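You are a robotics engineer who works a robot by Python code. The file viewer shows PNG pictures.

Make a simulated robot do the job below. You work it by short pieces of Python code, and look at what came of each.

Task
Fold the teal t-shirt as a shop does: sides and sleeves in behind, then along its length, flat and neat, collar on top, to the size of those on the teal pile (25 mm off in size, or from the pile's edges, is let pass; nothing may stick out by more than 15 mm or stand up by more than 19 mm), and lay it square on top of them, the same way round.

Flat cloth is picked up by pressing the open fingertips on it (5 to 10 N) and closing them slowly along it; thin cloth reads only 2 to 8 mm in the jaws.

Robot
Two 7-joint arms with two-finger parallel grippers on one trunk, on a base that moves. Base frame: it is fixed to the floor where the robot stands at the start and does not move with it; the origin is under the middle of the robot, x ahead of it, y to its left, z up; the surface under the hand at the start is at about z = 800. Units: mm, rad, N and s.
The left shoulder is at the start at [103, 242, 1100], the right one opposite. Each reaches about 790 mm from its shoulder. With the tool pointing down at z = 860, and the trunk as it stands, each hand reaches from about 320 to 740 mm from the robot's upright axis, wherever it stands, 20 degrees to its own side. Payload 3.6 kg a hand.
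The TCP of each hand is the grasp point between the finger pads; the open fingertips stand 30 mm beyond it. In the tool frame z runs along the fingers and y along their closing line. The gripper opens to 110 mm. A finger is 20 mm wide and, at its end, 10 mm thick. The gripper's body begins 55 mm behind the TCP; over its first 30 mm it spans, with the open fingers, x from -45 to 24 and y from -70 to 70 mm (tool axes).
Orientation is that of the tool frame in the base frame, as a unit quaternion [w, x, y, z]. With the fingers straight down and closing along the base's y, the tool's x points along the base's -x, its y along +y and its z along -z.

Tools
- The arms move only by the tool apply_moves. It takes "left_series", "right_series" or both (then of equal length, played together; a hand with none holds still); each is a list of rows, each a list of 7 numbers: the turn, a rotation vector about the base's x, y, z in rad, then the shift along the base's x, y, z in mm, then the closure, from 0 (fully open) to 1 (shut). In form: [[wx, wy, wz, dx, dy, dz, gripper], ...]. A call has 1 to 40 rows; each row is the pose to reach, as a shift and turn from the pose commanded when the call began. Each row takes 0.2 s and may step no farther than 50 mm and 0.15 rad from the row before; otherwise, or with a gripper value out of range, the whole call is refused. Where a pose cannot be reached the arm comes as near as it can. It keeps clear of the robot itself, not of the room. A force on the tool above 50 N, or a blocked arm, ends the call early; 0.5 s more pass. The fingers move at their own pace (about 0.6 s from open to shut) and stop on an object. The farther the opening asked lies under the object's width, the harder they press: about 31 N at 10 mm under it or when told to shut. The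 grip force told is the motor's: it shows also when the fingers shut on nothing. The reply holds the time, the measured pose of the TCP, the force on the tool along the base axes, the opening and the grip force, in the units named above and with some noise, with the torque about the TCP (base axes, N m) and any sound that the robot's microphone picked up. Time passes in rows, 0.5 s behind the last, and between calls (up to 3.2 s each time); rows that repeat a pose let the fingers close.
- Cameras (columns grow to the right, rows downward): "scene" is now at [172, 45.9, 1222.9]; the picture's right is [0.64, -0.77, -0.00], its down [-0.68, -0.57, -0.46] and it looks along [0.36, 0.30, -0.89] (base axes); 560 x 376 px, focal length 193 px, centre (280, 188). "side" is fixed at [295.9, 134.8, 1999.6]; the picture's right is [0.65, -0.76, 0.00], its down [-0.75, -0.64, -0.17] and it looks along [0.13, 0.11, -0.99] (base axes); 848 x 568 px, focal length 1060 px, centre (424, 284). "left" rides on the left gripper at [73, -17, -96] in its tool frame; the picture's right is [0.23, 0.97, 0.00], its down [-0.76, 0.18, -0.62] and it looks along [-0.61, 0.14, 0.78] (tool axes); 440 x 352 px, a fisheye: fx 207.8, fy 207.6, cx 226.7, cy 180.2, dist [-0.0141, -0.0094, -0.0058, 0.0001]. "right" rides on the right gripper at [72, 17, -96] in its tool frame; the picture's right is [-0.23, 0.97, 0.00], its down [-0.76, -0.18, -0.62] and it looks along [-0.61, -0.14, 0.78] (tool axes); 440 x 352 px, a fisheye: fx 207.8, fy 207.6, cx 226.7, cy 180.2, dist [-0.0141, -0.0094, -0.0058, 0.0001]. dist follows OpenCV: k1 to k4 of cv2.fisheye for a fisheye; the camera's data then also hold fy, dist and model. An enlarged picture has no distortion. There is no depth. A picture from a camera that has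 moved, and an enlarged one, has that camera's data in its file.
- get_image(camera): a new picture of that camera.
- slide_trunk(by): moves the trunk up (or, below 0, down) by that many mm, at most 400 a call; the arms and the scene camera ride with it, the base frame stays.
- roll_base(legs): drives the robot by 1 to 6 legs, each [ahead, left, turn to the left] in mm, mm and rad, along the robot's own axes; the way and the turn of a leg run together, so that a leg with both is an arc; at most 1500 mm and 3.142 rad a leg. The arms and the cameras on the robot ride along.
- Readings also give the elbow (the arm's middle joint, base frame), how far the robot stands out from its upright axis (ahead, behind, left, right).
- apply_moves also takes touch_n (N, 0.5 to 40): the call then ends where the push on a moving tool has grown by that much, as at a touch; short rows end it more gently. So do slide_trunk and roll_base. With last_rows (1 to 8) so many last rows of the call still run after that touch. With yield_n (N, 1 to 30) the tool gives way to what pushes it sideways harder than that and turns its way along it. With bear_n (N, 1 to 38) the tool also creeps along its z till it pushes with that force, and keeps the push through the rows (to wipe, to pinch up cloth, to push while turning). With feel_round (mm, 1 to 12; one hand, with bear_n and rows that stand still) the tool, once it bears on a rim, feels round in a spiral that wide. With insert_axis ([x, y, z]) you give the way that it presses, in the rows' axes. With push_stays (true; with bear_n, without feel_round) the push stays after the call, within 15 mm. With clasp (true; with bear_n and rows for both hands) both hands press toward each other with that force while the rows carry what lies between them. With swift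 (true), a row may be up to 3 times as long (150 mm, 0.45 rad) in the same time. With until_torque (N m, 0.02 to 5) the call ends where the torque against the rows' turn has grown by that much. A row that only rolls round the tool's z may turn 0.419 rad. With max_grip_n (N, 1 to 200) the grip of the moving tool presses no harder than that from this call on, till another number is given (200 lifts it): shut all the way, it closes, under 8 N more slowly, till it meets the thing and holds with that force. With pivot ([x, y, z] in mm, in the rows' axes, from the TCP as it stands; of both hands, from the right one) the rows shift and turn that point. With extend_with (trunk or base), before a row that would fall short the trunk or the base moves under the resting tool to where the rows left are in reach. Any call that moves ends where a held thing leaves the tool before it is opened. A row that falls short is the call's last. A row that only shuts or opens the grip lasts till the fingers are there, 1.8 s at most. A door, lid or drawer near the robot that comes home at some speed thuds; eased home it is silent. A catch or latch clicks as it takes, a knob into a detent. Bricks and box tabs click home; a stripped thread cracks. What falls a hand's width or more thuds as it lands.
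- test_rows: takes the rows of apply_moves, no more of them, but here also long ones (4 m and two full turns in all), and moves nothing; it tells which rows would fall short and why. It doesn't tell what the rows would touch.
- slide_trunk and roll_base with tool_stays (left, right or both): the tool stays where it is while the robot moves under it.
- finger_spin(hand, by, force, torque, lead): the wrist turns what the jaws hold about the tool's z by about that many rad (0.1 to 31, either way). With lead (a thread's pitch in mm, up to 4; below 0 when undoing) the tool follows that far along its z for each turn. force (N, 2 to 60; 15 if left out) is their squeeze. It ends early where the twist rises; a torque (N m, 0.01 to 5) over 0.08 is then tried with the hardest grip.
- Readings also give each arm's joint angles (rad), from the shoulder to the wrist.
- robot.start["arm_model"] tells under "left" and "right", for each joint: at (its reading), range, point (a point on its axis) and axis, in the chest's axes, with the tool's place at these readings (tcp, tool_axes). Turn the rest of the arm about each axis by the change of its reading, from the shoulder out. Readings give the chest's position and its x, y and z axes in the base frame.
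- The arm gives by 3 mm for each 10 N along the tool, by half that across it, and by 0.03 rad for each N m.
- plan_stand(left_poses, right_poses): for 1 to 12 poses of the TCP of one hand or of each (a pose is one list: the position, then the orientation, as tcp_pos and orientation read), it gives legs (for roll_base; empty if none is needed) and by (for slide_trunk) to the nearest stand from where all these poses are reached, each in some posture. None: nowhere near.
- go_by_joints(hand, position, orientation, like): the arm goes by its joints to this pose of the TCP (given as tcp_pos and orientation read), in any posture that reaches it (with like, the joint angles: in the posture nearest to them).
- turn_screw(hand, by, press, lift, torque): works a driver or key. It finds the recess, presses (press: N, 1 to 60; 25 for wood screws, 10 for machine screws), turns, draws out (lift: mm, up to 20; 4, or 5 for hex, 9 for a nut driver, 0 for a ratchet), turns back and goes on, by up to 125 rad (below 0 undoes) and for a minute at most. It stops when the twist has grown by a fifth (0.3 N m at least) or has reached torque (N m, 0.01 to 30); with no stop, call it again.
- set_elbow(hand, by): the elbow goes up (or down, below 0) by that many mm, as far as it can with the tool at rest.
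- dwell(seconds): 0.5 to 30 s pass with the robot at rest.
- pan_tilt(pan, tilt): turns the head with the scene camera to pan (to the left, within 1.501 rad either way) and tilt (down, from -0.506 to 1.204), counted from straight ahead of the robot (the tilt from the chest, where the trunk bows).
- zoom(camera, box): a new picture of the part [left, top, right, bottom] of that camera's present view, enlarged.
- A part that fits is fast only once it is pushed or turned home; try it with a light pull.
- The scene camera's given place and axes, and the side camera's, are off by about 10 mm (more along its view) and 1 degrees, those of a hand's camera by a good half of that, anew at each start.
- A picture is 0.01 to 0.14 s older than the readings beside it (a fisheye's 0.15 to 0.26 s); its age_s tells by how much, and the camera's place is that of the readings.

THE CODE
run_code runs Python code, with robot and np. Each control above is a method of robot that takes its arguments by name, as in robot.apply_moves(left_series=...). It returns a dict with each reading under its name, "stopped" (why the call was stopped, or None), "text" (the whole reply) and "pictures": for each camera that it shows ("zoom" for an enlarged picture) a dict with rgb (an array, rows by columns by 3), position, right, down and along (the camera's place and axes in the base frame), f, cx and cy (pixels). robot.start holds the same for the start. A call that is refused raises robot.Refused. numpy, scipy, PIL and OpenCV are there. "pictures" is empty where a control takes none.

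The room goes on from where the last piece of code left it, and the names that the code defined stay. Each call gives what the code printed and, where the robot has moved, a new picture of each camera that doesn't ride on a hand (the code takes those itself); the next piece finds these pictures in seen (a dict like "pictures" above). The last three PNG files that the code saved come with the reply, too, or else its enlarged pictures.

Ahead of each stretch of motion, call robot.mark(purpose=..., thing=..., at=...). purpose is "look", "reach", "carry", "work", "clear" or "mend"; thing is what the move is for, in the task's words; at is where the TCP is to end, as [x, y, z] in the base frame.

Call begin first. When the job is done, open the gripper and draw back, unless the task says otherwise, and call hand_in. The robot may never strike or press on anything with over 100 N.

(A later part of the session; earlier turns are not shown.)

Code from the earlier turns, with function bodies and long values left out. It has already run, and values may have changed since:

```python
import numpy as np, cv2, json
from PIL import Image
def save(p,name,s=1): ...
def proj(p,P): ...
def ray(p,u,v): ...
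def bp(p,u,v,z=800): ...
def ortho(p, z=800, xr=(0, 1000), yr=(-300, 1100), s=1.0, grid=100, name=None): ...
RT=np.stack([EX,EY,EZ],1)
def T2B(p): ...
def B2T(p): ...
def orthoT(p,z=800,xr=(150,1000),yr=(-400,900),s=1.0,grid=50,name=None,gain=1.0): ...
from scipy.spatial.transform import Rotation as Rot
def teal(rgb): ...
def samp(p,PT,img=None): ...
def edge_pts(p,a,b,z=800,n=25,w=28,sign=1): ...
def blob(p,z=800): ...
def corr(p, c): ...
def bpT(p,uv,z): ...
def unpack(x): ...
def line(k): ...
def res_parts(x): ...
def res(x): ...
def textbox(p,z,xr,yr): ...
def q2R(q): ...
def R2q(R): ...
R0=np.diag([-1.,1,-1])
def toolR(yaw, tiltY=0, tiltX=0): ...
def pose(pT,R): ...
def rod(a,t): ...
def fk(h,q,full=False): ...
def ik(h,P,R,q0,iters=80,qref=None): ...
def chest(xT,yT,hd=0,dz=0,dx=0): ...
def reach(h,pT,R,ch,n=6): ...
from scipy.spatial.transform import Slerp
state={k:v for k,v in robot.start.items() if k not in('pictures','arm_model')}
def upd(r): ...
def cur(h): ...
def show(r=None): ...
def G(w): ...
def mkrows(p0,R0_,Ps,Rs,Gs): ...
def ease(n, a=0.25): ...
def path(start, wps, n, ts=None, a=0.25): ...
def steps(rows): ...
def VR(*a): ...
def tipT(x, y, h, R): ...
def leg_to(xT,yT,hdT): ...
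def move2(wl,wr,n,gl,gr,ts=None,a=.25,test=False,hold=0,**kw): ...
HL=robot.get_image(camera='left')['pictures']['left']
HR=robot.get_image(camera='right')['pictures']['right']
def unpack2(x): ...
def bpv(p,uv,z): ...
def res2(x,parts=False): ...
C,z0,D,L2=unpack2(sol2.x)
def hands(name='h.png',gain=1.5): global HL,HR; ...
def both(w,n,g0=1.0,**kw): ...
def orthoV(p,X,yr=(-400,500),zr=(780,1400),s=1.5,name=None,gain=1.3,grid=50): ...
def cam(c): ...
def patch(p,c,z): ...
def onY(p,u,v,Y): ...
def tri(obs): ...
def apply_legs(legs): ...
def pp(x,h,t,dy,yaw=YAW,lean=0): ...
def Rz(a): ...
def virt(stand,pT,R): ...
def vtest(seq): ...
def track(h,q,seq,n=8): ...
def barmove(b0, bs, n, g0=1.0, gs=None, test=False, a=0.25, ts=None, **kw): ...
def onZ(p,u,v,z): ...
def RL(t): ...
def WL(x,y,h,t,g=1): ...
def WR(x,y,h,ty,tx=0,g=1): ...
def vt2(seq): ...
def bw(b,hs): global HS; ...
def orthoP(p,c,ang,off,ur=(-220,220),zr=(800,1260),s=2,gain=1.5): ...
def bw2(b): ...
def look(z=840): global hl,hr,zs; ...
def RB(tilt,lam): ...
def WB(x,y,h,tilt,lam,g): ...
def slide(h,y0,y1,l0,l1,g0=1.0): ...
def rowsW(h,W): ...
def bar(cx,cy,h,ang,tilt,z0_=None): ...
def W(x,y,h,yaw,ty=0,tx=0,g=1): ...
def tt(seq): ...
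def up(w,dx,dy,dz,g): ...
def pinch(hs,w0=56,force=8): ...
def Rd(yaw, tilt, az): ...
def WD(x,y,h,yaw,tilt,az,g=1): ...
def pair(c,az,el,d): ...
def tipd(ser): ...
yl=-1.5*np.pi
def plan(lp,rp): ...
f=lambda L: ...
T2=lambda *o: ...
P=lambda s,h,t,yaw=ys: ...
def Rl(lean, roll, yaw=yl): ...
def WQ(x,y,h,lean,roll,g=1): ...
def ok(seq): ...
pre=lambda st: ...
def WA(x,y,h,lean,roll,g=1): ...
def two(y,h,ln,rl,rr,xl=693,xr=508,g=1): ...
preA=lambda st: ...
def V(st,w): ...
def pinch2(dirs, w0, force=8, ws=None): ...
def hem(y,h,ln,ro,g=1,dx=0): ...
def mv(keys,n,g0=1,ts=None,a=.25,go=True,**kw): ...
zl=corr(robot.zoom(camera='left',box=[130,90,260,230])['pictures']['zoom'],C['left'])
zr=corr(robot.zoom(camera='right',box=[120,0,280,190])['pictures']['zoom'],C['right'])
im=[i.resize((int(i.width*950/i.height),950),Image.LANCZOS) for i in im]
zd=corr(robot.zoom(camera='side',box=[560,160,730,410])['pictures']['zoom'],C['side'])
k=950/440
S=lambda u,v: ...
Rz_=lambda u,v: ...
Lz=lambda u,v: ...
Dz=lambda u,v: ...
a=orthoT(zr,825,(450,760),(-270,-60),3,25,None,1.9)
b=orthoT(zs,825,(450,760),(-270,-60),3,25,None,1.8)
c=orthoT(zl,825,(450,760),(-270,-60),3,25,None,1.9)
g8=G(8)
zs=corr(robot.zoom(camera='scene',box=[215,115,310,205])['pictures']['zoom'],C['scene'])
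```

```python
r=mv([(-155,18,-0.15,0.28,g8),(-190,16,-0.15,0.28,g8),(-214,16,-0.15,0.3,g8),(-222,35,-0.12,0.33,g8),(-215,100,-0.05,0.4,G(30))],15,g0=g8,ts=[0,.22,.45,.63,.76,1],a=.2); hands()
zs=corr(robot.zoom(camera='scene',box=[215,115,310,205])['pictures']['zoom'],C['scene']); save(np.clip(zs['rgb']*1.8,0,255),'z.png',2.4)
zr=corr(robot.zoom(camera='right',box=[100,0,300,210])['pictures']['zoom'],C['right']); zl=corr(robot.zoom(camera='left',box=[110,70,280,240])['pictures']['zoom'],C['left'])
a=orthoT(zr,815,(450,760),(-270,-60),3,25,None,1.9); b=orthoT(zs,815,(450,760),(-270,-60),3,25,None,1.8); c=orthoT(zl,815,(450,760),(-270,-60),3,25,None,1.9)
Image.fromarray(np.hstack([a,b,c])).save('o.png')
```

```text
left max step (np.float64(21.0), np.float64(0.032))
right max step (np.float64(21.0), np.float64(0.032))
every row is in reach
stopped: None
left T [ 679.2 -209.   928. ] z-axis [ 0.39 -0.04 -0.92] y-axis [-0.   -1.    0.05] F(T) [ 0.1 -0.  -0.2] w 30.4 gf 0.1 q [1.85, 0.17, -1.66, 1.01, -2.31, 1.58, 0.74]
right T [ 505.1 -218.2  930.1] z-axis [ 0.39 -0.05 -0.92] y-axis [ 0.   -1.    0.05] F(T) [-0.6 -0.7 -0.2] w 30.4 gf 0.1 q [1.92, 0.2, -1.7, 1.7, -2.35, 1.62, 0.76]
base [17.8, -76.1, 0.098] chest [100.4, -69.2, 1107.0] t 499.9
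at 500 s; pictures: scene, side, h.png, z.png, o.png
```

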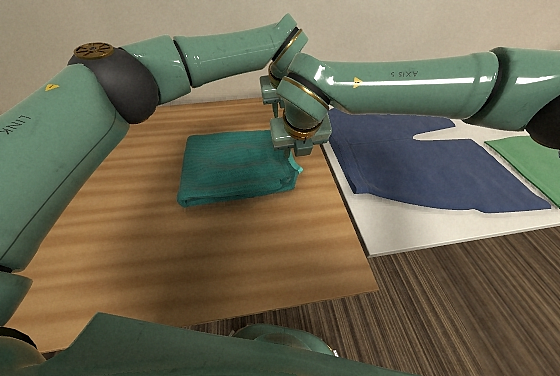

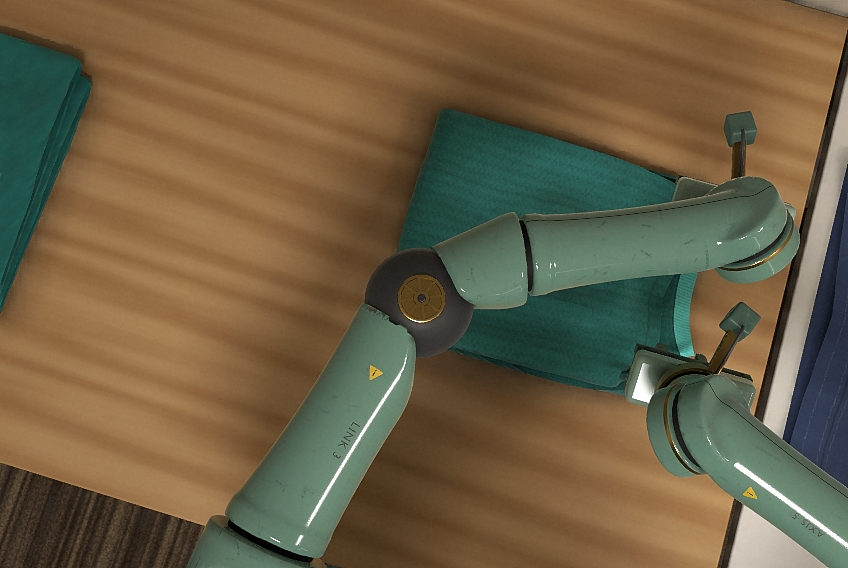

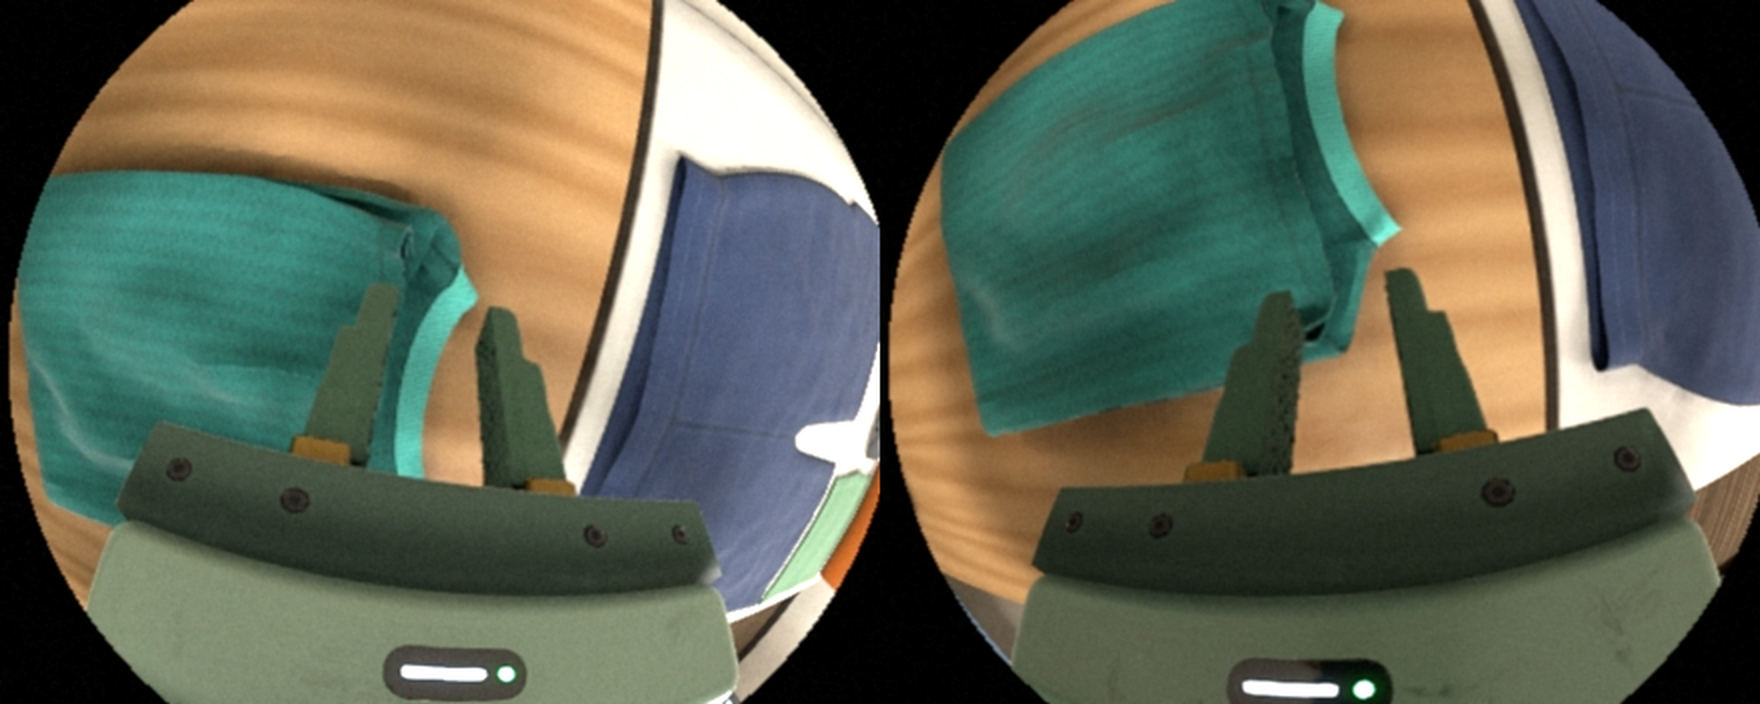

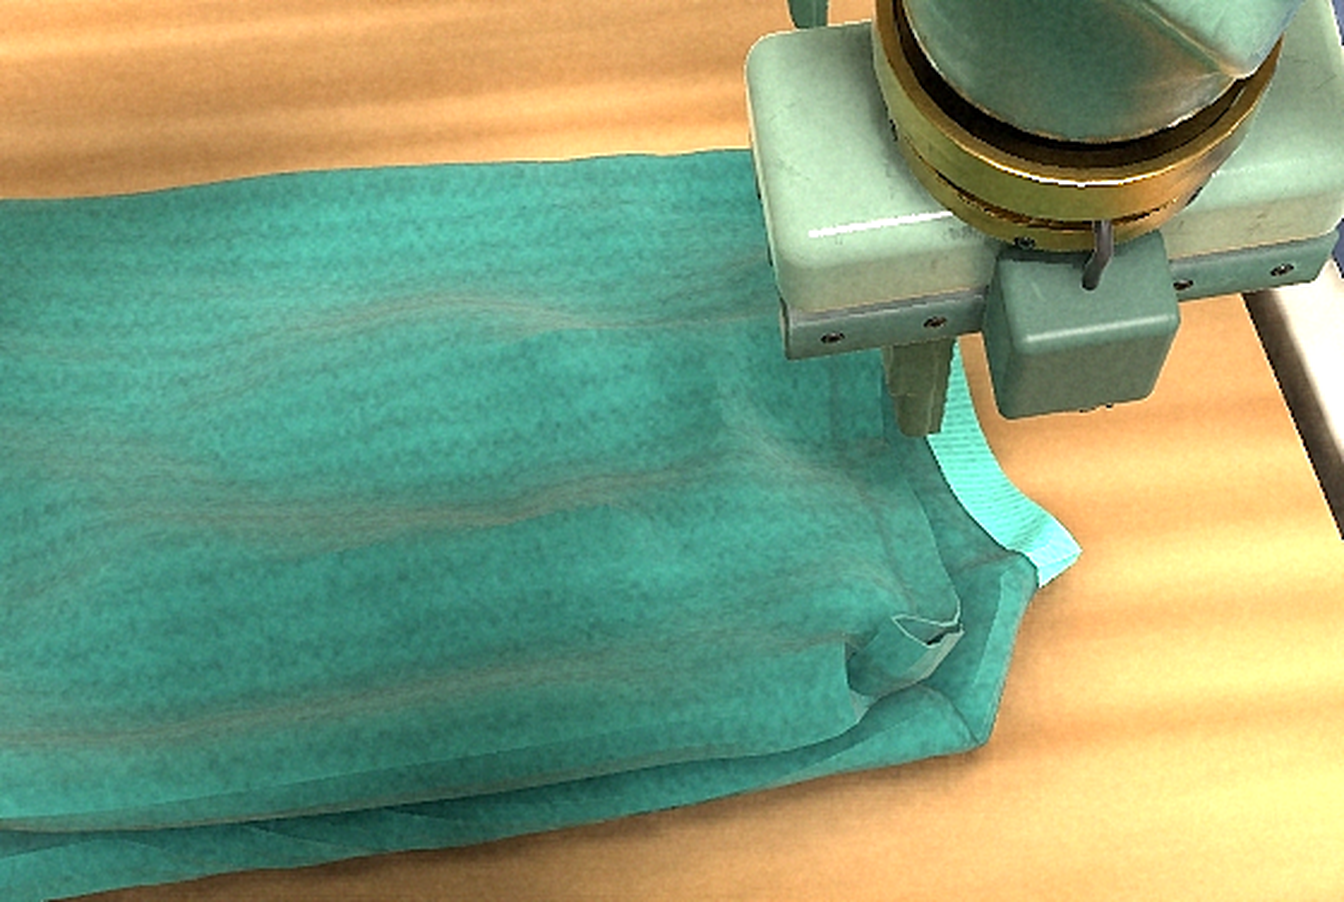

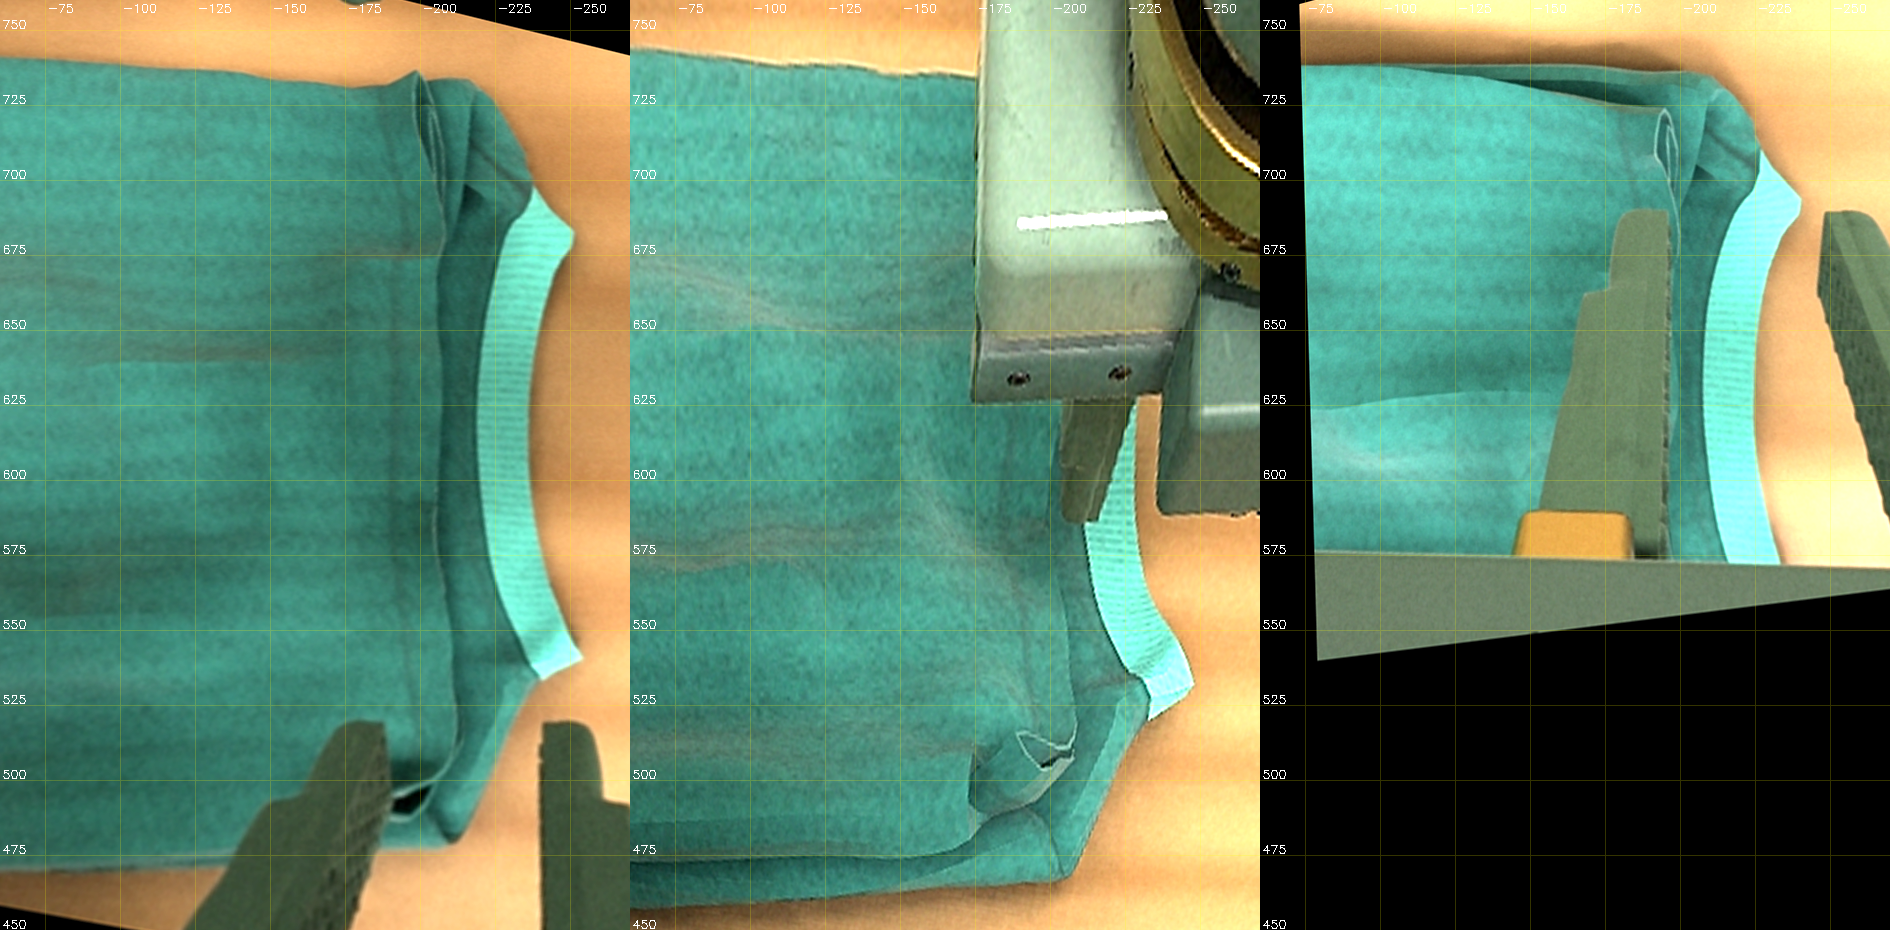

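```python
ps=robot.get_image(camera='scene')['pictures']['scene']; pd=robot.get_image(camera='side')['pictures']['side']
Image.fromarray(ps['rgb']).save('a.png'); Image.fromarray(pd['rgb']).save('b.png')
```

```text
at 500 s; pictures: a.png, b.png
```

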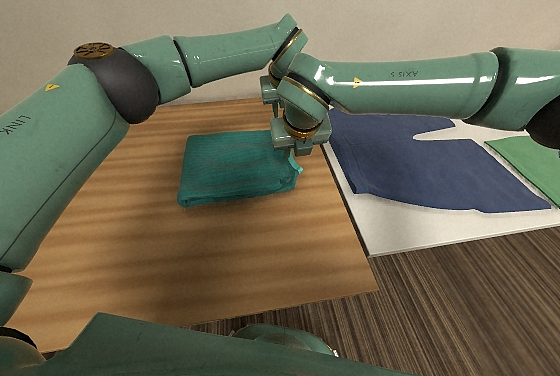

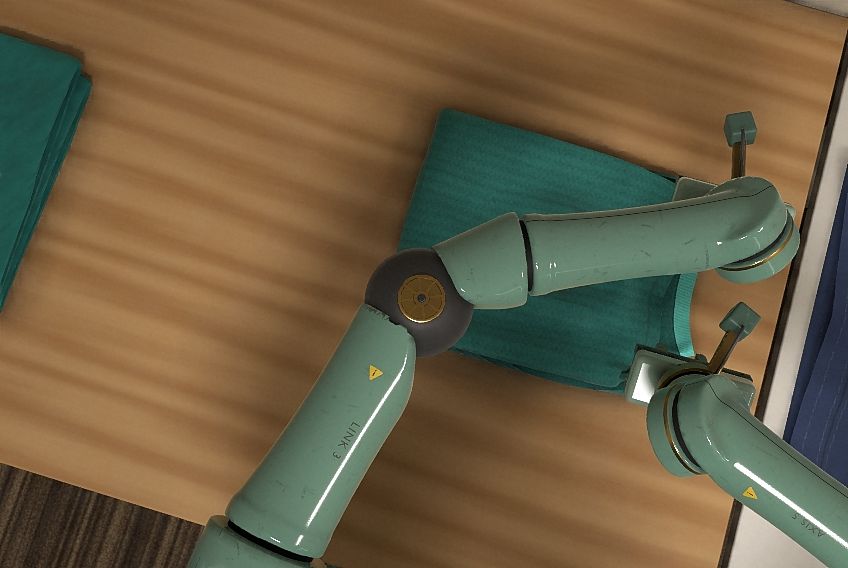

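```python
def Rx_(a): return Rot.from_rotvec([a,0,0]).as_matrix()
def Ry_(a): return Rot.from_rotvec([0,a,0]).as_matrix()
HS2=86
def pk(cx,cy,h,ang,p,uL,uR,g=1,hs=None):
    hs=hs or HS2; out=[]
    for sg,u in((1,uL),(-1,uR)):
        R=RT@Rz(ang)@Rx_(-p)@Ry_(sg*u)@Rz(yl)@R0
        out.append((tipT(cx+sg*hs*np.cos(ang),cy+sg*hs*np.sin(ang),h,R),R,g))
    return tuple(out)
a,b=pk(383,653,45,np.pi/2,np.pi,2.18,2.18)
print(np.round(RT.T@a[1],2),np.round(RT.T@b[1],2),a[0],b[0])
S0=(-20,-130,-0.35)
hp=np.pi/2
def seqfor(S1,p1=hp,u1=hp):
    return [(S0,*pk(600,-180,60,0,0,0,0.05)),(S0,*pk(600,-180,0,0,0,0.0,0.05)),(S0,*pk(580,-140,150,0.2,0.5,0.1,0.4)),(S0,*pk(540,-150,300,0.6,1.1,0.5,0.9)),(S0,*pk(500,-280,340,1.2,hp,1.1,1.2))]
print(ok(seqfor(None)))
for S1 in [(-70,550,0.1),(0,550,0.1),(-130,550,0.15),(-70,550,0.2)]:
    base=[(S0,*pk(540,-150,300,0.6,1.1,0.5,0.9)),(S0,*pk(500,-280,340,1.2,hp,1.1,1.2))]
    s=base+[(S1,*pk(680,653,340,hp,hp,1.0,1.0)),(S1,*pk(600,653,220,hp,1.9,1.3,1.3)),(S1,*pk(480,653,110,hp,2.4,1.8,1.8)),(S1,*pk(383,653,45,hp,2.9,2.15,2.15)),(S1,*pk(383,653,60,hp,2.9,2.15,2.15,hs=170))]
    print(S1,ok(s))
```

```text
[[-1.   -0.   -0.  ]
 [ 0.    0.57 -0.82]
 [ 0.   -0.82 -0.57]] [[-1.    0.    0.  ]
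 [ 0.    0.57  0.82]
 [-0.    0.82 -0.57]] [383.         763.60311843 863.16643713] [383.         542.39688157 863.16643713]
right hand would fall short: row 5 (row 5: joint 1, 5 at its end (1 is at the shoulder); short by 158.0 mm and 0.89 rad; another postur
(-70, 550, 0.1) right hand would fall short: row 2, 3, 4, 5, 6, 7 (row 2: joint 1, 5 at its end (1 is at the shoulder); short by 158.0 mm and 0.89 rad;
(0, 550, 0.1) right hand would fall short: row 2, 3, 4, 5, 6, 7 (row 2: joint 1, 5 at its end (1 is at the shoulder); short by 158.0 mm and 0.89 rad;
(-130, 550, 0.15) left hand would fall short: row 3, 4, 5, 6 (row 3: the arm is stretched; short by 38.0 mm and 0.0 rad; another posture of the arm reach | right hand would fall short: row 2, 3, 4, 5, 6, 7 (row 2: joint 1, 5 at its end (1 is at the shoulder); short by 158.0 mm and 0.89 rad;
(-70, 550, 0.2) left hand would fall short: row 5, 6, 7 (row 5: joint 7 at its end (1 is at the shoulder); short by 17.0 mm and 0.087 rad; another post | right hand would fall short: row 2, 3, 4, 5, 6, 7 (row 2: joint 1, 5 at its end (1 is at the shoulder); short by 158.0 mm and 0.89 rad;
at 500 s; pictures: scene, side
```

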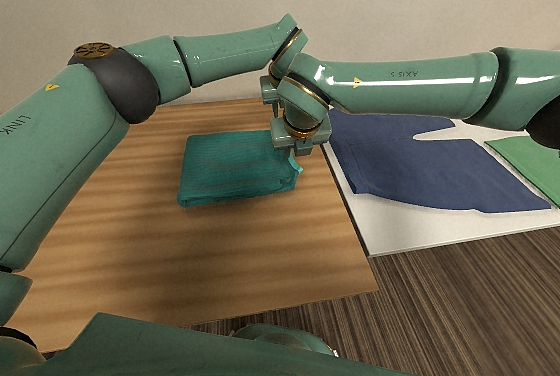

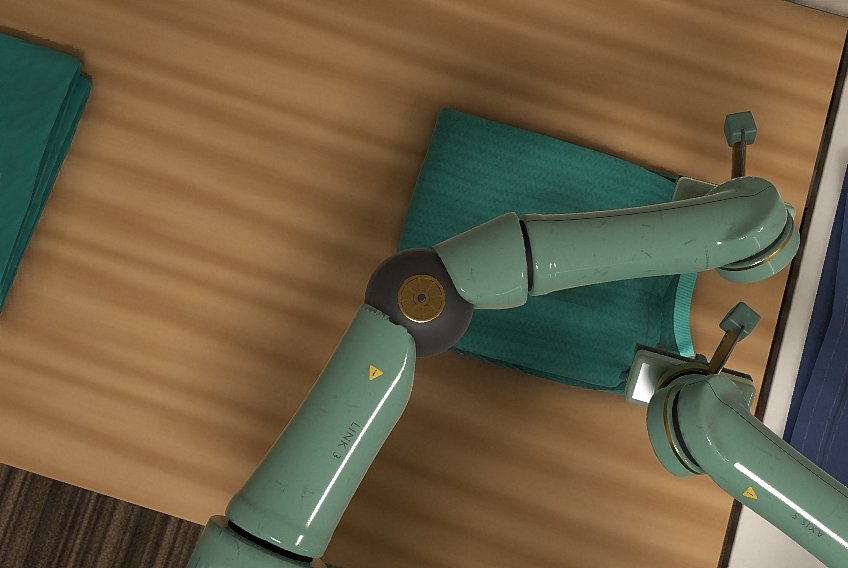

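```python
am=robot.start['arm_model']
print(am['left']); print(am['right'])
print(vt2(seqfor(None)))
```

```text
{'at': [0.6552, 1.7462, -0.06754, 2.07747, 2.71521, -2.27469, 1.32209], 'range': [[-1.15192, 2.96706], [-0.40143, 2.56563], [-2.56563, 2.56563], [0.03491, 2.51327], [-2.86234, 2.86234], [-2.86234, 2.86234], [-3.00197, 3.00197]], 'point': [[19.4, 173.4, 0.2], [19.4, 241.5, 0.2], [9.4, 333.6, 13.2], [10.4, 549.0, 59.6], [91.2, 531.2, 109.6], [243.6, 439.6, 191.6], [256.0, 439.9, 138.0]], 'axis': [[0.0001, -1.0, -0.0002], [0.7926, -0.0001, 0.6098], [0.1064, -0.9846, -0.1385], [0.5456, 0.1743, -0.8197], [-0.7785, 0.4676, -0.4187], [-0.9307, -0.2139, 0.2969], [-0.2254, -0.0057, 0.9743]], 'slides': [False, False, False, False, False, False, False], 'tcp': [286.5, 440.7, 6.5], 'tool_axes': [[-0.9743, 0.0026, -0.2253], [0.0012, 1.0, 0.0061], [0.2254, 0.0057, -0.9743]]}
{'at': [2.43491, 0.07191, -1.59383, 1.52228, -1.59418, 1.98182, -2.33001], 'range': [[-1.15192, 2.96706], [-0.40143, 2.56563], [-2.56563, 2.56563], [0.03491, 2.51327], [-2.86234, 2.86234], [-2.86234, 2.86234], [-3.00197, 3.00197]], 'point': [[19.4, -173.9, 0.1], [19.4, -242.0, 0.1], [80.0, -248.7, 71.1], [223.2, -235.3, 238.1], [250.7, -147.4, 267.2], [269.4, 47.0, 282.2], [282.1, 47.2, 228.7]], 'axis': [[0.0001, -1.0, -0.0002], [0.7609, 0.0002, -0.6489], [0.6472, -0.072, 0.7589], [-0.7596, 0.0228, 0.65], [0.0953, 0.9925, 0.0766], [-0.4938, 0.6, -0.6294], [0.231, 0.0031, -0.973]], 'slides': [False, False, False, False, False, False, False], 'tcp': [313.3, 47.6, 97.3], 'tool_axes': [[-0.973, 0.0038, -0.231], [0.003, 1.0, 0.0039], [0.231, 0.0031, -0.973]]}
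right hand would fall short: row 5 (row 5: joint 1, 5 at its end (1 is at the shoulder); short by 158.0 mm and 0.89 rad; another posture of the arm reaches the last pose; with extend_with the robot looks for a place from which the rows are in reach)
at 500 s; pictures: scene, side
```

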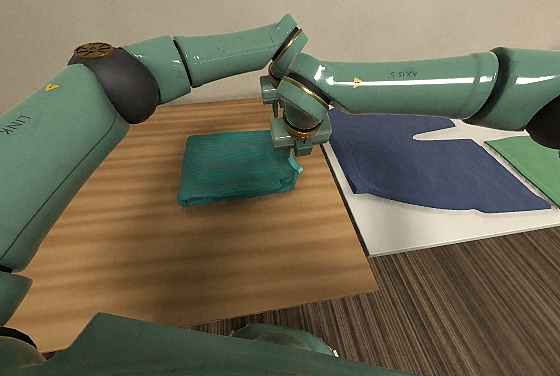

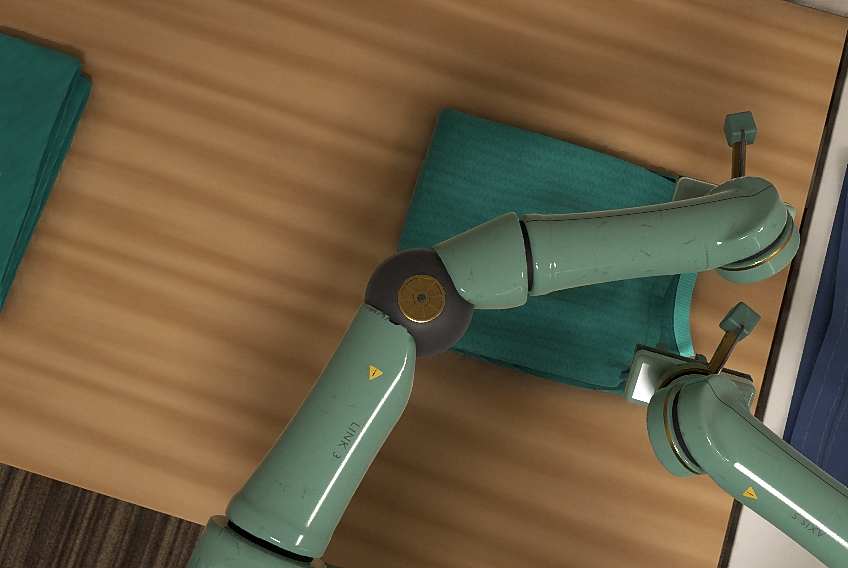

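```python
from scipy.optimize import least_squares
AM={h:{k:np.array(v,float) for k,v in am[h].items()} for h in('left','right')}
def fk(h,q):
    m=AM[h]; R=np.eye(3); t=np.zeros(3); pts=[]; axs=[]
    for i in range(7):
        a=m['axis'][i]/np.linalg.norm(m['axis'][i]); p=m['point'][i]
        pts.append(R@p+t); axs.append(R@a)
        Ri=Rot.from_rotvec(a*(q[i]-m['at'][i])).as_matrix()
        t=t+R@(p-Ri@p); R=R@Ri
    return R@m['tcp']+t, R@m['tool_axes'].T, np.array(pts), np.array(axs)
CP=np.array(state['chest position']); CA=np.array(state['chest axes']).T
U_,_,V_=np.linalg.svd(CA); CA=U_@V_
for h in('left','right'):
    p,R,_,_=fk(h,np.array(state[h+'_joint angles'])); print(CP+CA@p,cur(h)[0],np.round(Rot.from_matrix(CA@R@cur(h)[1].T).as_rotvec(),3))
def ikstep(h,q,pB,RB,it=30,pull=0.15):
    m=AM[h]; lo,hi=m['range'].T; mid=(lo+hi)/2; half=(hi-lo)/2
    pt=CA.T@(pB-CP); Rt=CA.T@RB; q=q.copy()
    for k in range(it):
        p,R,P,Ax=fk(h,q); e=np.r_[(pt-p)/300,Rot.from_matrix(Rt@R.T).as_rotvec()]
        J=np.vstack([np.cross(Ax,p-P).T/300,Ax.T]); Ji=J.T@np.linalg.inv(J@J.T+1e-3*np.eye(6))
        x=(q-mid)/half; gr=-(x**5)*pull*(k<it-6)
        dq=Ji@e+(np.eye(7)-Ji@J)@gr; dq*=min(1,0.2/max(abs(dq).max(),1e-9)); q=np.clip(q+dq,lo+.02,hi-.02)
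    p,R,P,Ax=fk(h,q); return q,np.linalg.norm(pt-p),np.linalg.norm(Rot.from_matrix(Rt@R.T).as_rotvec()),P
def track(seq,hands_=('left','right'),n=6,verbose=True):
    for i,h in enumerate(('left','right')):
        if h not in hands_: continue
        q=np.array(state[h+'_joint angles']); p0,Ra=cur(h)
        for st_,*w in seq:
            p1,Rb=virt(st_,w[i][0],w[i][1]); sl=Slerp([0,1],Rot.from_matrix([Ra,Rb]))
            for s in np.linspace(0,1,n+1)[1:]:
                q,ep,er,P=ikstep(h,q,p0+(p1-p0)*s,sl(s).as_matrix(),it=12)
            p0,Ra=p1,Rb
            if verbose: print(h,np.round(q,2).tolist(),round(ep),round(er,2),'elbow z',round((CP+CA@P[3])[2]))
S1=(-70,550,0.1)
lay=[(S1,*pk(680,653,340,hp,hp,1.0,1.0)),(S1,*pk(600,653,220,hp,1.9,1.3,1.3)),(S1,*pk(480,653,110,hp,2.4,1.8,1.8)),(S1,*pk(383,653,45,hp,2.9,2.15,2.15)),(S1,*pk(383,653,60,hp,2.9,2.15,2.15,hs=170))]
track(seqfor(None)+lay)
```

```text
[705.78042881  76.89023793 928.41514237] [706.5  76.7 928. ] [ 0.001 -0.    -0.   ]
[ 5.50017088e+02 -5.89284039e-01  9.30913046e+02] [ 5.502e+02 -6.000e-01  9.301e+02] [ 0.001 -0.001 -0.001]
left [1.86, 0.25, -1.86, 0.72, -1.85, 1.72, -1.31] 0 0.0 elbow z 1113
left [1.73, 0.22, -1.8, 0.65, -1.9, 1.64, -1.3] 0 0.0 elbow z 1075
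left [1.84, 0.81, -1.51, 1.29, -1.67, 1.55, -1.06] 0 0.0 elbow z 1115
left [1.65, 1.17, -1.09, 1.63, -1.15, 1.22, -0.92] 0 0.0 elbow z 1094
left [1.4, 1.14, -0.95, 2.07, -1.0, 0.44, -0.79] 0 0.0 elbow z 1058
left [1.63, 0.46, -0.94, 0.86, -1.03, 1.02, -1.45] 0 0.0 elbow z 1070
left [1.33, 0.49, -0.81, 0.88, -1.01, 1.45, -2.23] 0 0.0 elbow z 991
left [1.2, 0.58, -0.87, 1.02, -1.37, 1.91, -2.98] 0 0.02 elbow z 964
left [0.98, 0.86, -0.86, 1.67, -1.56, 1.58, -2.98] 0 0.09 elbow z 956
left [1.0, 0.98, -0.81, 1.54, -1.54, 1.79, -2.98] 0 0.34 elbow z 980
right [1.85, -0.26, -1.73, 1.01, -2.0, 1.7, 1.98] 0 0.0 elbow z 1112
right [1.74, -0.28, -1.8, 0.97, -2.01, 1.59, 2.01] 0 0.0 elbow z 1078
right [2.21, -0.38, -1.85, 1.33, -2.24, 1.83, 2.07] 17 0.04 elbow z 1206
right [2.62, -0.03, -1.9, 2.15, -2.79, 1.6, 2.09] 0 0.0 elbow z 1323
right [2.13, 1.0, -1.84, 2.08, -2.36, -0.16, 1.03] 0 0.0 elbow z 1158
right [2.14, 0.56, -2.03, 1.32, -2.06, -0.34, 0.98] 0 0.0 elbow z 1183
right [1.84, 0.65, -1.97, 1.38, -2.15, -0.78, 0.7] 0 0.0 elbow z 1102
right [1.87, 0.63, -2.21, 1.47, -2.44, -1.02, 0.4] 0 0.0 elbow z 1104
right [2.13, 0.57, -2.51, 1.94, -2.47, -0.44, -0.39] 0 0.0 elbow z 1169
right [2.22, 0.84, -2.55, 1.99, -2.84, -0.6, -0.08] 15 0.03 elbow z 1171
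at 500 s; pictures: none, as the robot has not moved
```

```python
def pk(cx,cy,h,ang,p,uL,uR,g=1,hs=None,dl=0,fl=(1,0),dh=0):
    hs=hs or HS2; out=[]
    for sg,u,f in((1,uL,fl[0]),(-1,uR,fl[1])):
        # dl: in-plane twist that tips the fingers toward the fold end
        R=RT@Rz(ang)@Rx_(-p)@Rz(-sg*dl)@Ry_(sg*u)@Rz(yl+np.pi*f)@R0
        out.append((tipT(cx+sg*hs*np.cos(ang),cy+sg*hs*np.sin(ang),h+sg*dh,R),R,g))
    return tuple(out)
a,b=pk(383,653,45,hp,hp,hp,hp,dl=0.4); print(np.round(RT.T@a[1][:,2],2),np.round(RT.T@b[1][:,2],2))
def full(S1,fl=(1,0),dl=0.3,H=340):
    return [(S0,*pk(600,-180,60,0,0,0,0.05,fl=fl)),(S0,*pk(600,-180,0,0,0,0.0,0.05,fl=fl)),
     (S0,*pk(560,-150,170,0.3,0.2,0.1,0.4,fl=fl)),(S0,*pk(520,-200,H,0.8,0.4,0.5,0.8,fl=fl)),(S0,*pk(500,-280,H,1.2,0.7,0.9,1.0,fl=fl,dl=dl/2)),
     (S1,*pk(560,653,H,hp,1.2,1.3,1.3,fl=fl,dl=dl)),(S1,*pk(660,653,H-20,hp,hp,1.4,1.4,fl=fl,dl=dl)),(S1,*pk(600,653,220,hp,1.9,1.5,1.5,fl=fl,dl=dl)),(S1,*pk(480,653,110,hp,2.4,1.8,1.8,fl=fl,dl=dl/2)),(S1,*pk(383,653,45,hp,2.9,2.15,2.15,fl=fl)),(S1,*pk(383,653,60,hp,2.9,2.15,2.15,hs=170,fl=fl))]
for fl in[(1,0),(1,1)]:
  for dl in(0,0.5):
    s=full((-70,550,0.1),fl,dl); print(fl,dl,ok(s))
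track(full((-70,550,0.1),(1,0),0.5))
```

```text
[ 0.   -0.92 -0.39] [ 0.    0.92 -0.39]
(1, 0) 0 left hand would fall short: row 7, 8 (row 7: the arm is stretched; short by 30.0 mm and 0.14 rad; another posture of the arm reaches th
(1, 0) 0.5 left hand would fall short: row 7, 8 (row 7: the arm is stretched; short by 52.0 mm and 0.175 rad; another posture of the arm reaches t
(1, 1) 0 left hand would fall short: row 7, 8 (row 7: the arm is stretched; short by 30.0 mm and 0.14 rad; another posture of the arm reaches th
(1, 1) 0.5 left hand would fall short: row 7, 8 (row 7: the arm is stretched; short by 52.0 mm and 0.175 rad; another posture of the arm reaches t
left [1.83, 0.26, -1.76, 0.72, -1.96, 1.77, 1.82] 0 0.0 elbow z 1106
left [1.72, 0.22, -1.78, 0.65, -1.93, 1.65, 1.84] 0 0.0 elbow z 1073
left [2.01, 0.68, -1.65, 1.26, -1.84, 1.83, 2.22] 0 0.0 elbow z 1154
left [2.13, 0.83, -1.37, 1.4, -1.6, 1.88, 2.74] 0 0.0 elbow z 1184
left [2.01, 0.94, -1.3, 1.76, -1.37, 1.31, 2.98] 0 0.07 elbow z 1153
left [2.01, 0.52, -1.39, 0.84, -1.24, 1.79, 1.73] 0 0.0 elbow z 1166
left [2.01, 0.15, -1.43, 0.09, -1.24, 1.93, 1.05] 32 0.06 elbow z 1170
left [1.67, -0.13, -1.97, 0.05, -1.68, 2.84, -0.74] 190 1.08 elbow z 1052
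left [1.54, 0.2, -2.36, 0.05, -1.73, 2.84, -1.83] 163 1.11 elbow z 1004
left [1.47, 0.98, -1.56, 1.67, -1.07, 1.24, -0.03] 0 0.0 elbow z 1039
left [1.41, 1.08, -1.43, 1.53, -1.16, 1.54, -0.24] 0 0.0 elbow z 1042
right [1.85, -0.26, -1.73, 1.01, -2.0, 1.7, 1.98] 0 0.0 elbow z 1112
right [1.74, -0.28, -1.8, 0.97, -2.01, 1.59, 2.01] 0 0.0 elbow z 1078
right [2.19, -0.11, -1.72, 1.61, -2.12, 1.6, 2.16] 0 0.0 elbow z 1214
right [2.28, 0.49, -1.47, 2.03, -2.07, 1.28, 1.63] 0 0.0 elbow z 1239
right [1.95, 0.79, -1.25, 1.79, -1.42, 1.17, 0.12] 0 0.0 elbow z 1148
right [1.91, 0.57, -1.23, 1.3, -1.38, 1.34, -0.74] 0 0.0 elbow z 1143
right [1.9, 0.33, -1.23, 0.72, -1.36, 1.4, -1.42] 0 0.0 elbow z 1142
right [1.6, 0.62, -1.19, 1.39, -1.41, 0.96, -1.35] 0 0.0 elbow z 1059
right [1.17, 0.76, -1.07, 1.72, -1.29, 0.86, -2.05] 0 0.0 elbow z 970
right [1.15, 0.82, -1.22, 1.94, -1.57, 0.93, -2.4] 0 0.0 elbow z 969
right [1.06, 1.04, -1.07, 1.99, -1.41, 1.06, -2.64] 0 0.0 elbow z 991
at 500 s; pictures: scene, side
```

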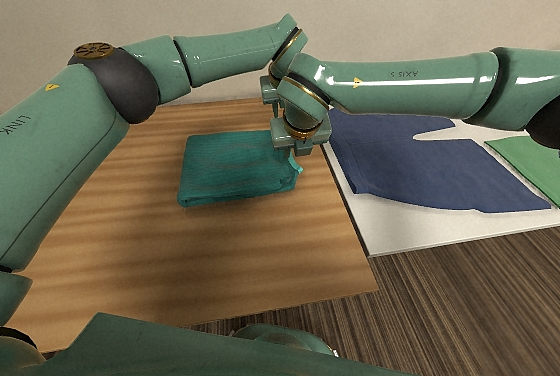

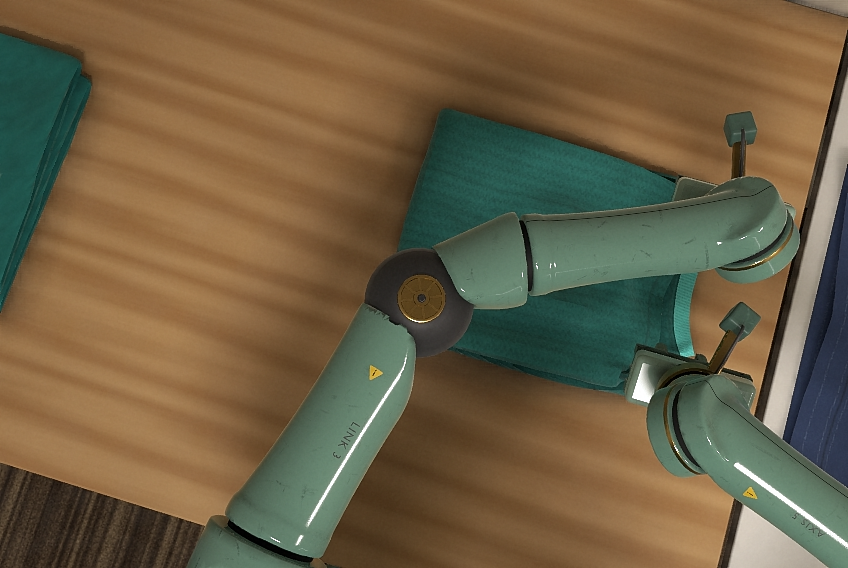

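```python
def full(S1,fl=(1,0),dl=0.3,H=345,uf=1.1):
    return [(S0,*pk(600,-180,60,0,0,0,0.05,fl=fl,hs=109)),(S0,*pk(600,-180,0,0,0,0.0,0.05,fl=fl,hs=109)),
     (S0,*pk(560,-150,170,0.3,0.2,0.1,0.4,fl=fl)),(S0,*pk(520,-200,H,0.8,0.4,0.5,0.8,fl=fl)),(S0,*pk(500,-280,H,1.2,0.9,0.9,1.0,fl=fl,dl=dl/2)),
     (S1,*pk(560,653,H,hp,1.3,uf,uf,fl=fl,dl=dl)),(S1,*pk(660,653,H-30,hp,hp,uf,uf,fl=fl,dl=dl)),(S1,*pk(630,653,190,hp,1.8,1.4,1.4,fl=fl,dl=dl)),(S1,*pk(500,653,100,hp,2.3,1.8,1.8,fl=fl,dl=dl/2)),(S1,*pk(383,653,45,hp,2.9,2.15,2.15,fl=fl)),(S1,*pk(383,653,60,hp,2.9,2.15,2.15,hs=170,fl=fl))]
for S1 in[(-10,550,0.1),(-30,555,0.15),(-50,555,0.15),(-20,555,0.0)]:
    print(S1,ok(full(S1)))
hands()
hl=corr(HL,C['left']); hr=corr(HR,C['right'])
a=orthoT(hl,808,(440,780),(-290,-50),2.6,25,None,1.6); b=orthoT(hr,808,(440,780),(-290,-50),2.6,25,None,1.6)
Image.fromarray(np.hstack([a,b])).save('o.png')
```

```text
(-10, 550, 0.1) left hand would fall short: row 2 (row 2: the arm is stretched; short by 10.0 mm and 0.0 rad; another posture of the arm reaches the la
(-30, 555, 0.15) left hand would fall short: row 2 (row 2: the arm is stretched; short by 10.0 mm and 0.0 rad; another posture of the arm reaches the la
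(-50, 555, 0.15) left hand would fall short: row 2 (row 2: the arm is stretched; short by 10.0 mm and 0.0 rad; another posture of the arm reaches the la
(-20, 555, 0.0) left hand would fall short: row 2 (row 2: the arm is stretched; short by 10.0 mm and 0.0 rad; another posture of the arm reaches the la
at 500 s; pictures: scene, side, h.png, o.png
```

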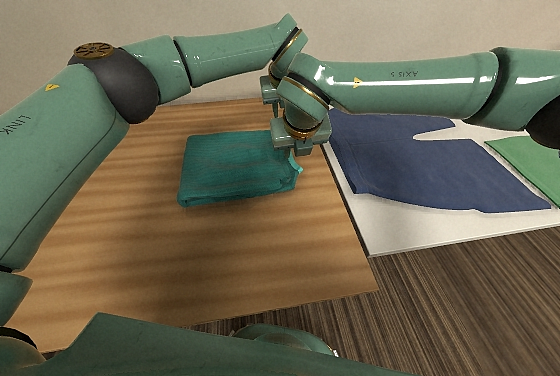

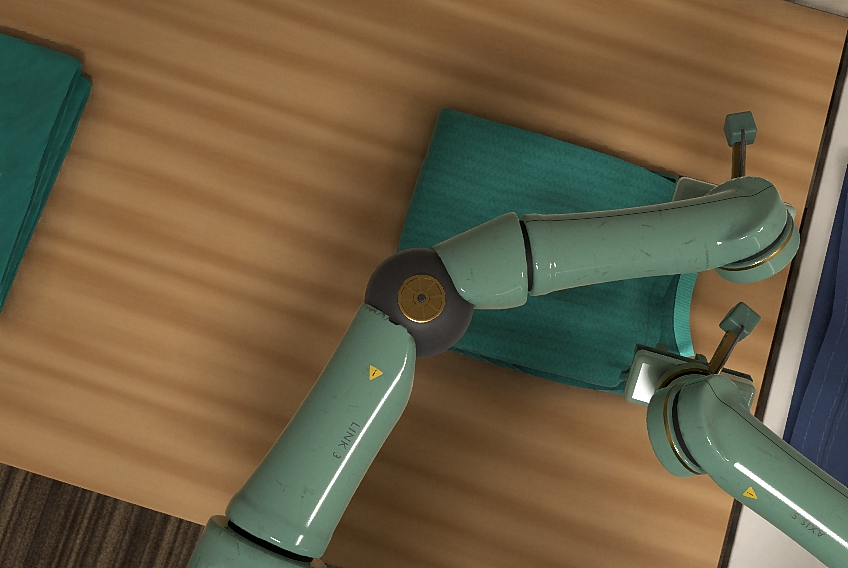

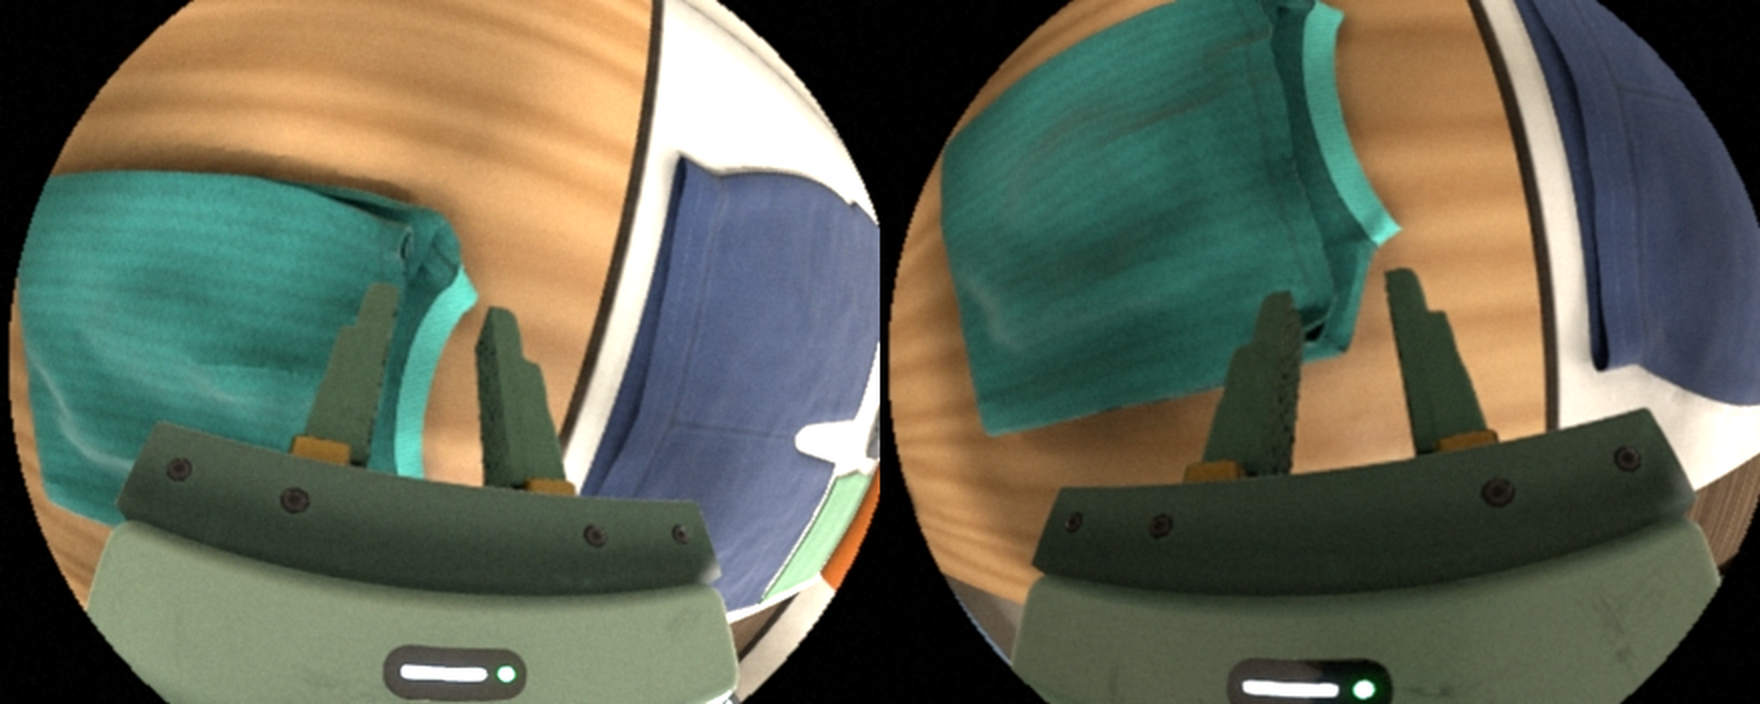

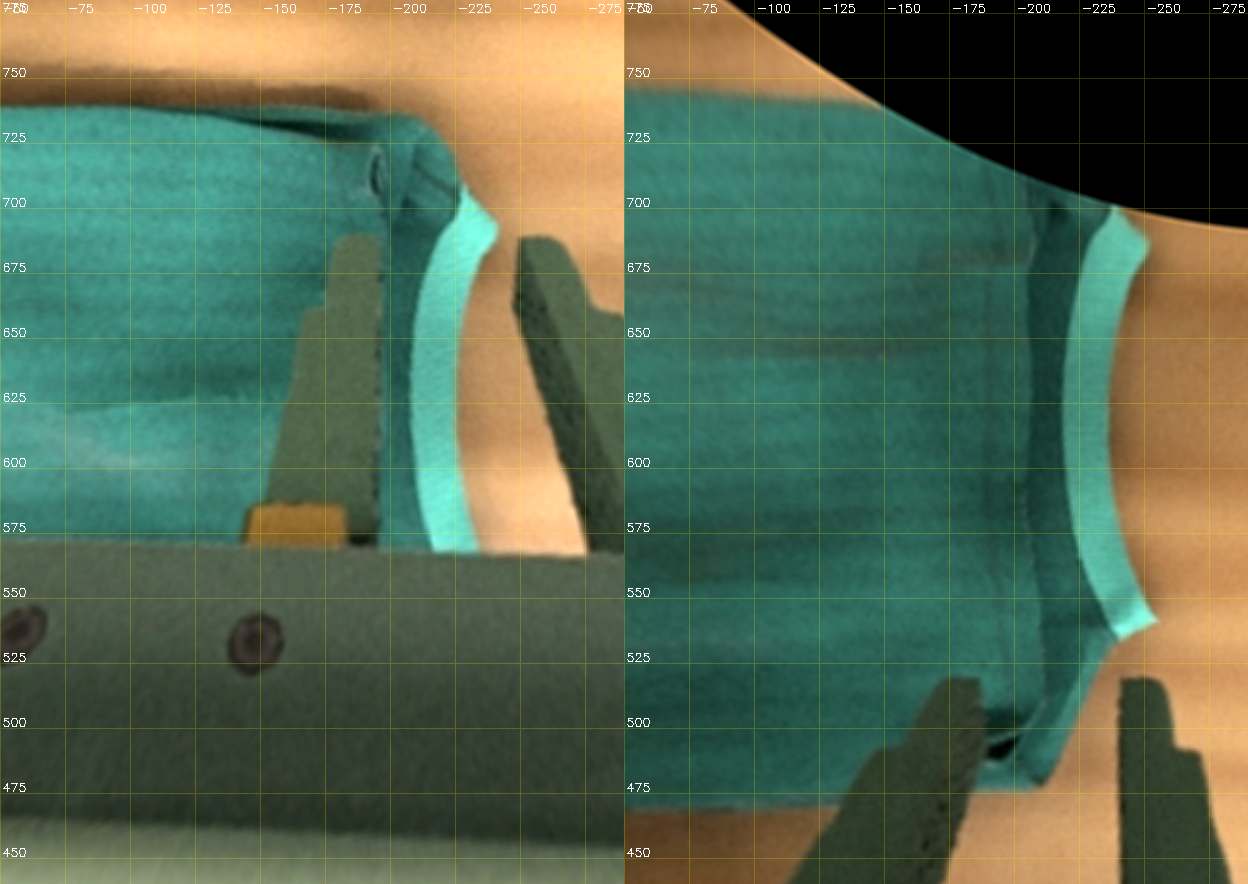

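```python
def pick(h,g=1,p=0.12,uL=0.03,uR=0.08,xl=713,xr=497,yL=-165,yR=-173):
    out=[]
    for sg,u,f,x,y,pp in((1,uL,1,xl,yL,p),(-1,uR,0,xr,yR,0.05)):
        R=RT@Rx_(-pp)@Ry_(sg*u)@Rz(yl+np.pi*f)@R0
        out.append((tipT(x,y,h,R),R,g))
    return tuple(out)
for S in[(-12,-130,-0.35),(-12,-150,-0.35),(-12,-130,-0.42),(-12,-160,-0.3),(-12,-110,-0.42),(-12,-170,-0.35)]:
    s=[(S,*pick(80)),(S,*pick(0)),(S,*pick(-10,xl=720)),(S,*pick(0,xl=687,xr=523)),(S,*pk(570,-150,170,0.2,0.3,0.1,0.4))]
    print(S,ok(s))
```

```text
(-12, -130, -0.35) OK
(-12, -150, -0.35) OK
(-12, -130, -0.42) right hand would fall short: row 4 (row 4: joint 2 at its end (1 is at the shoulder); short by 10.0 mm and 0.0 rad; the last pose is in
(-12, -160, -0.3) OK
(-12, -110, -0.42) OK
(-12, -170, -0.35) right hand would fall short: row 4 (row 4: joint 2 at its end (1 is at the shoulder); short by 15.0 mm and 0.0 rad; the last pose is in
at 500 s; pictures: scene, side
```

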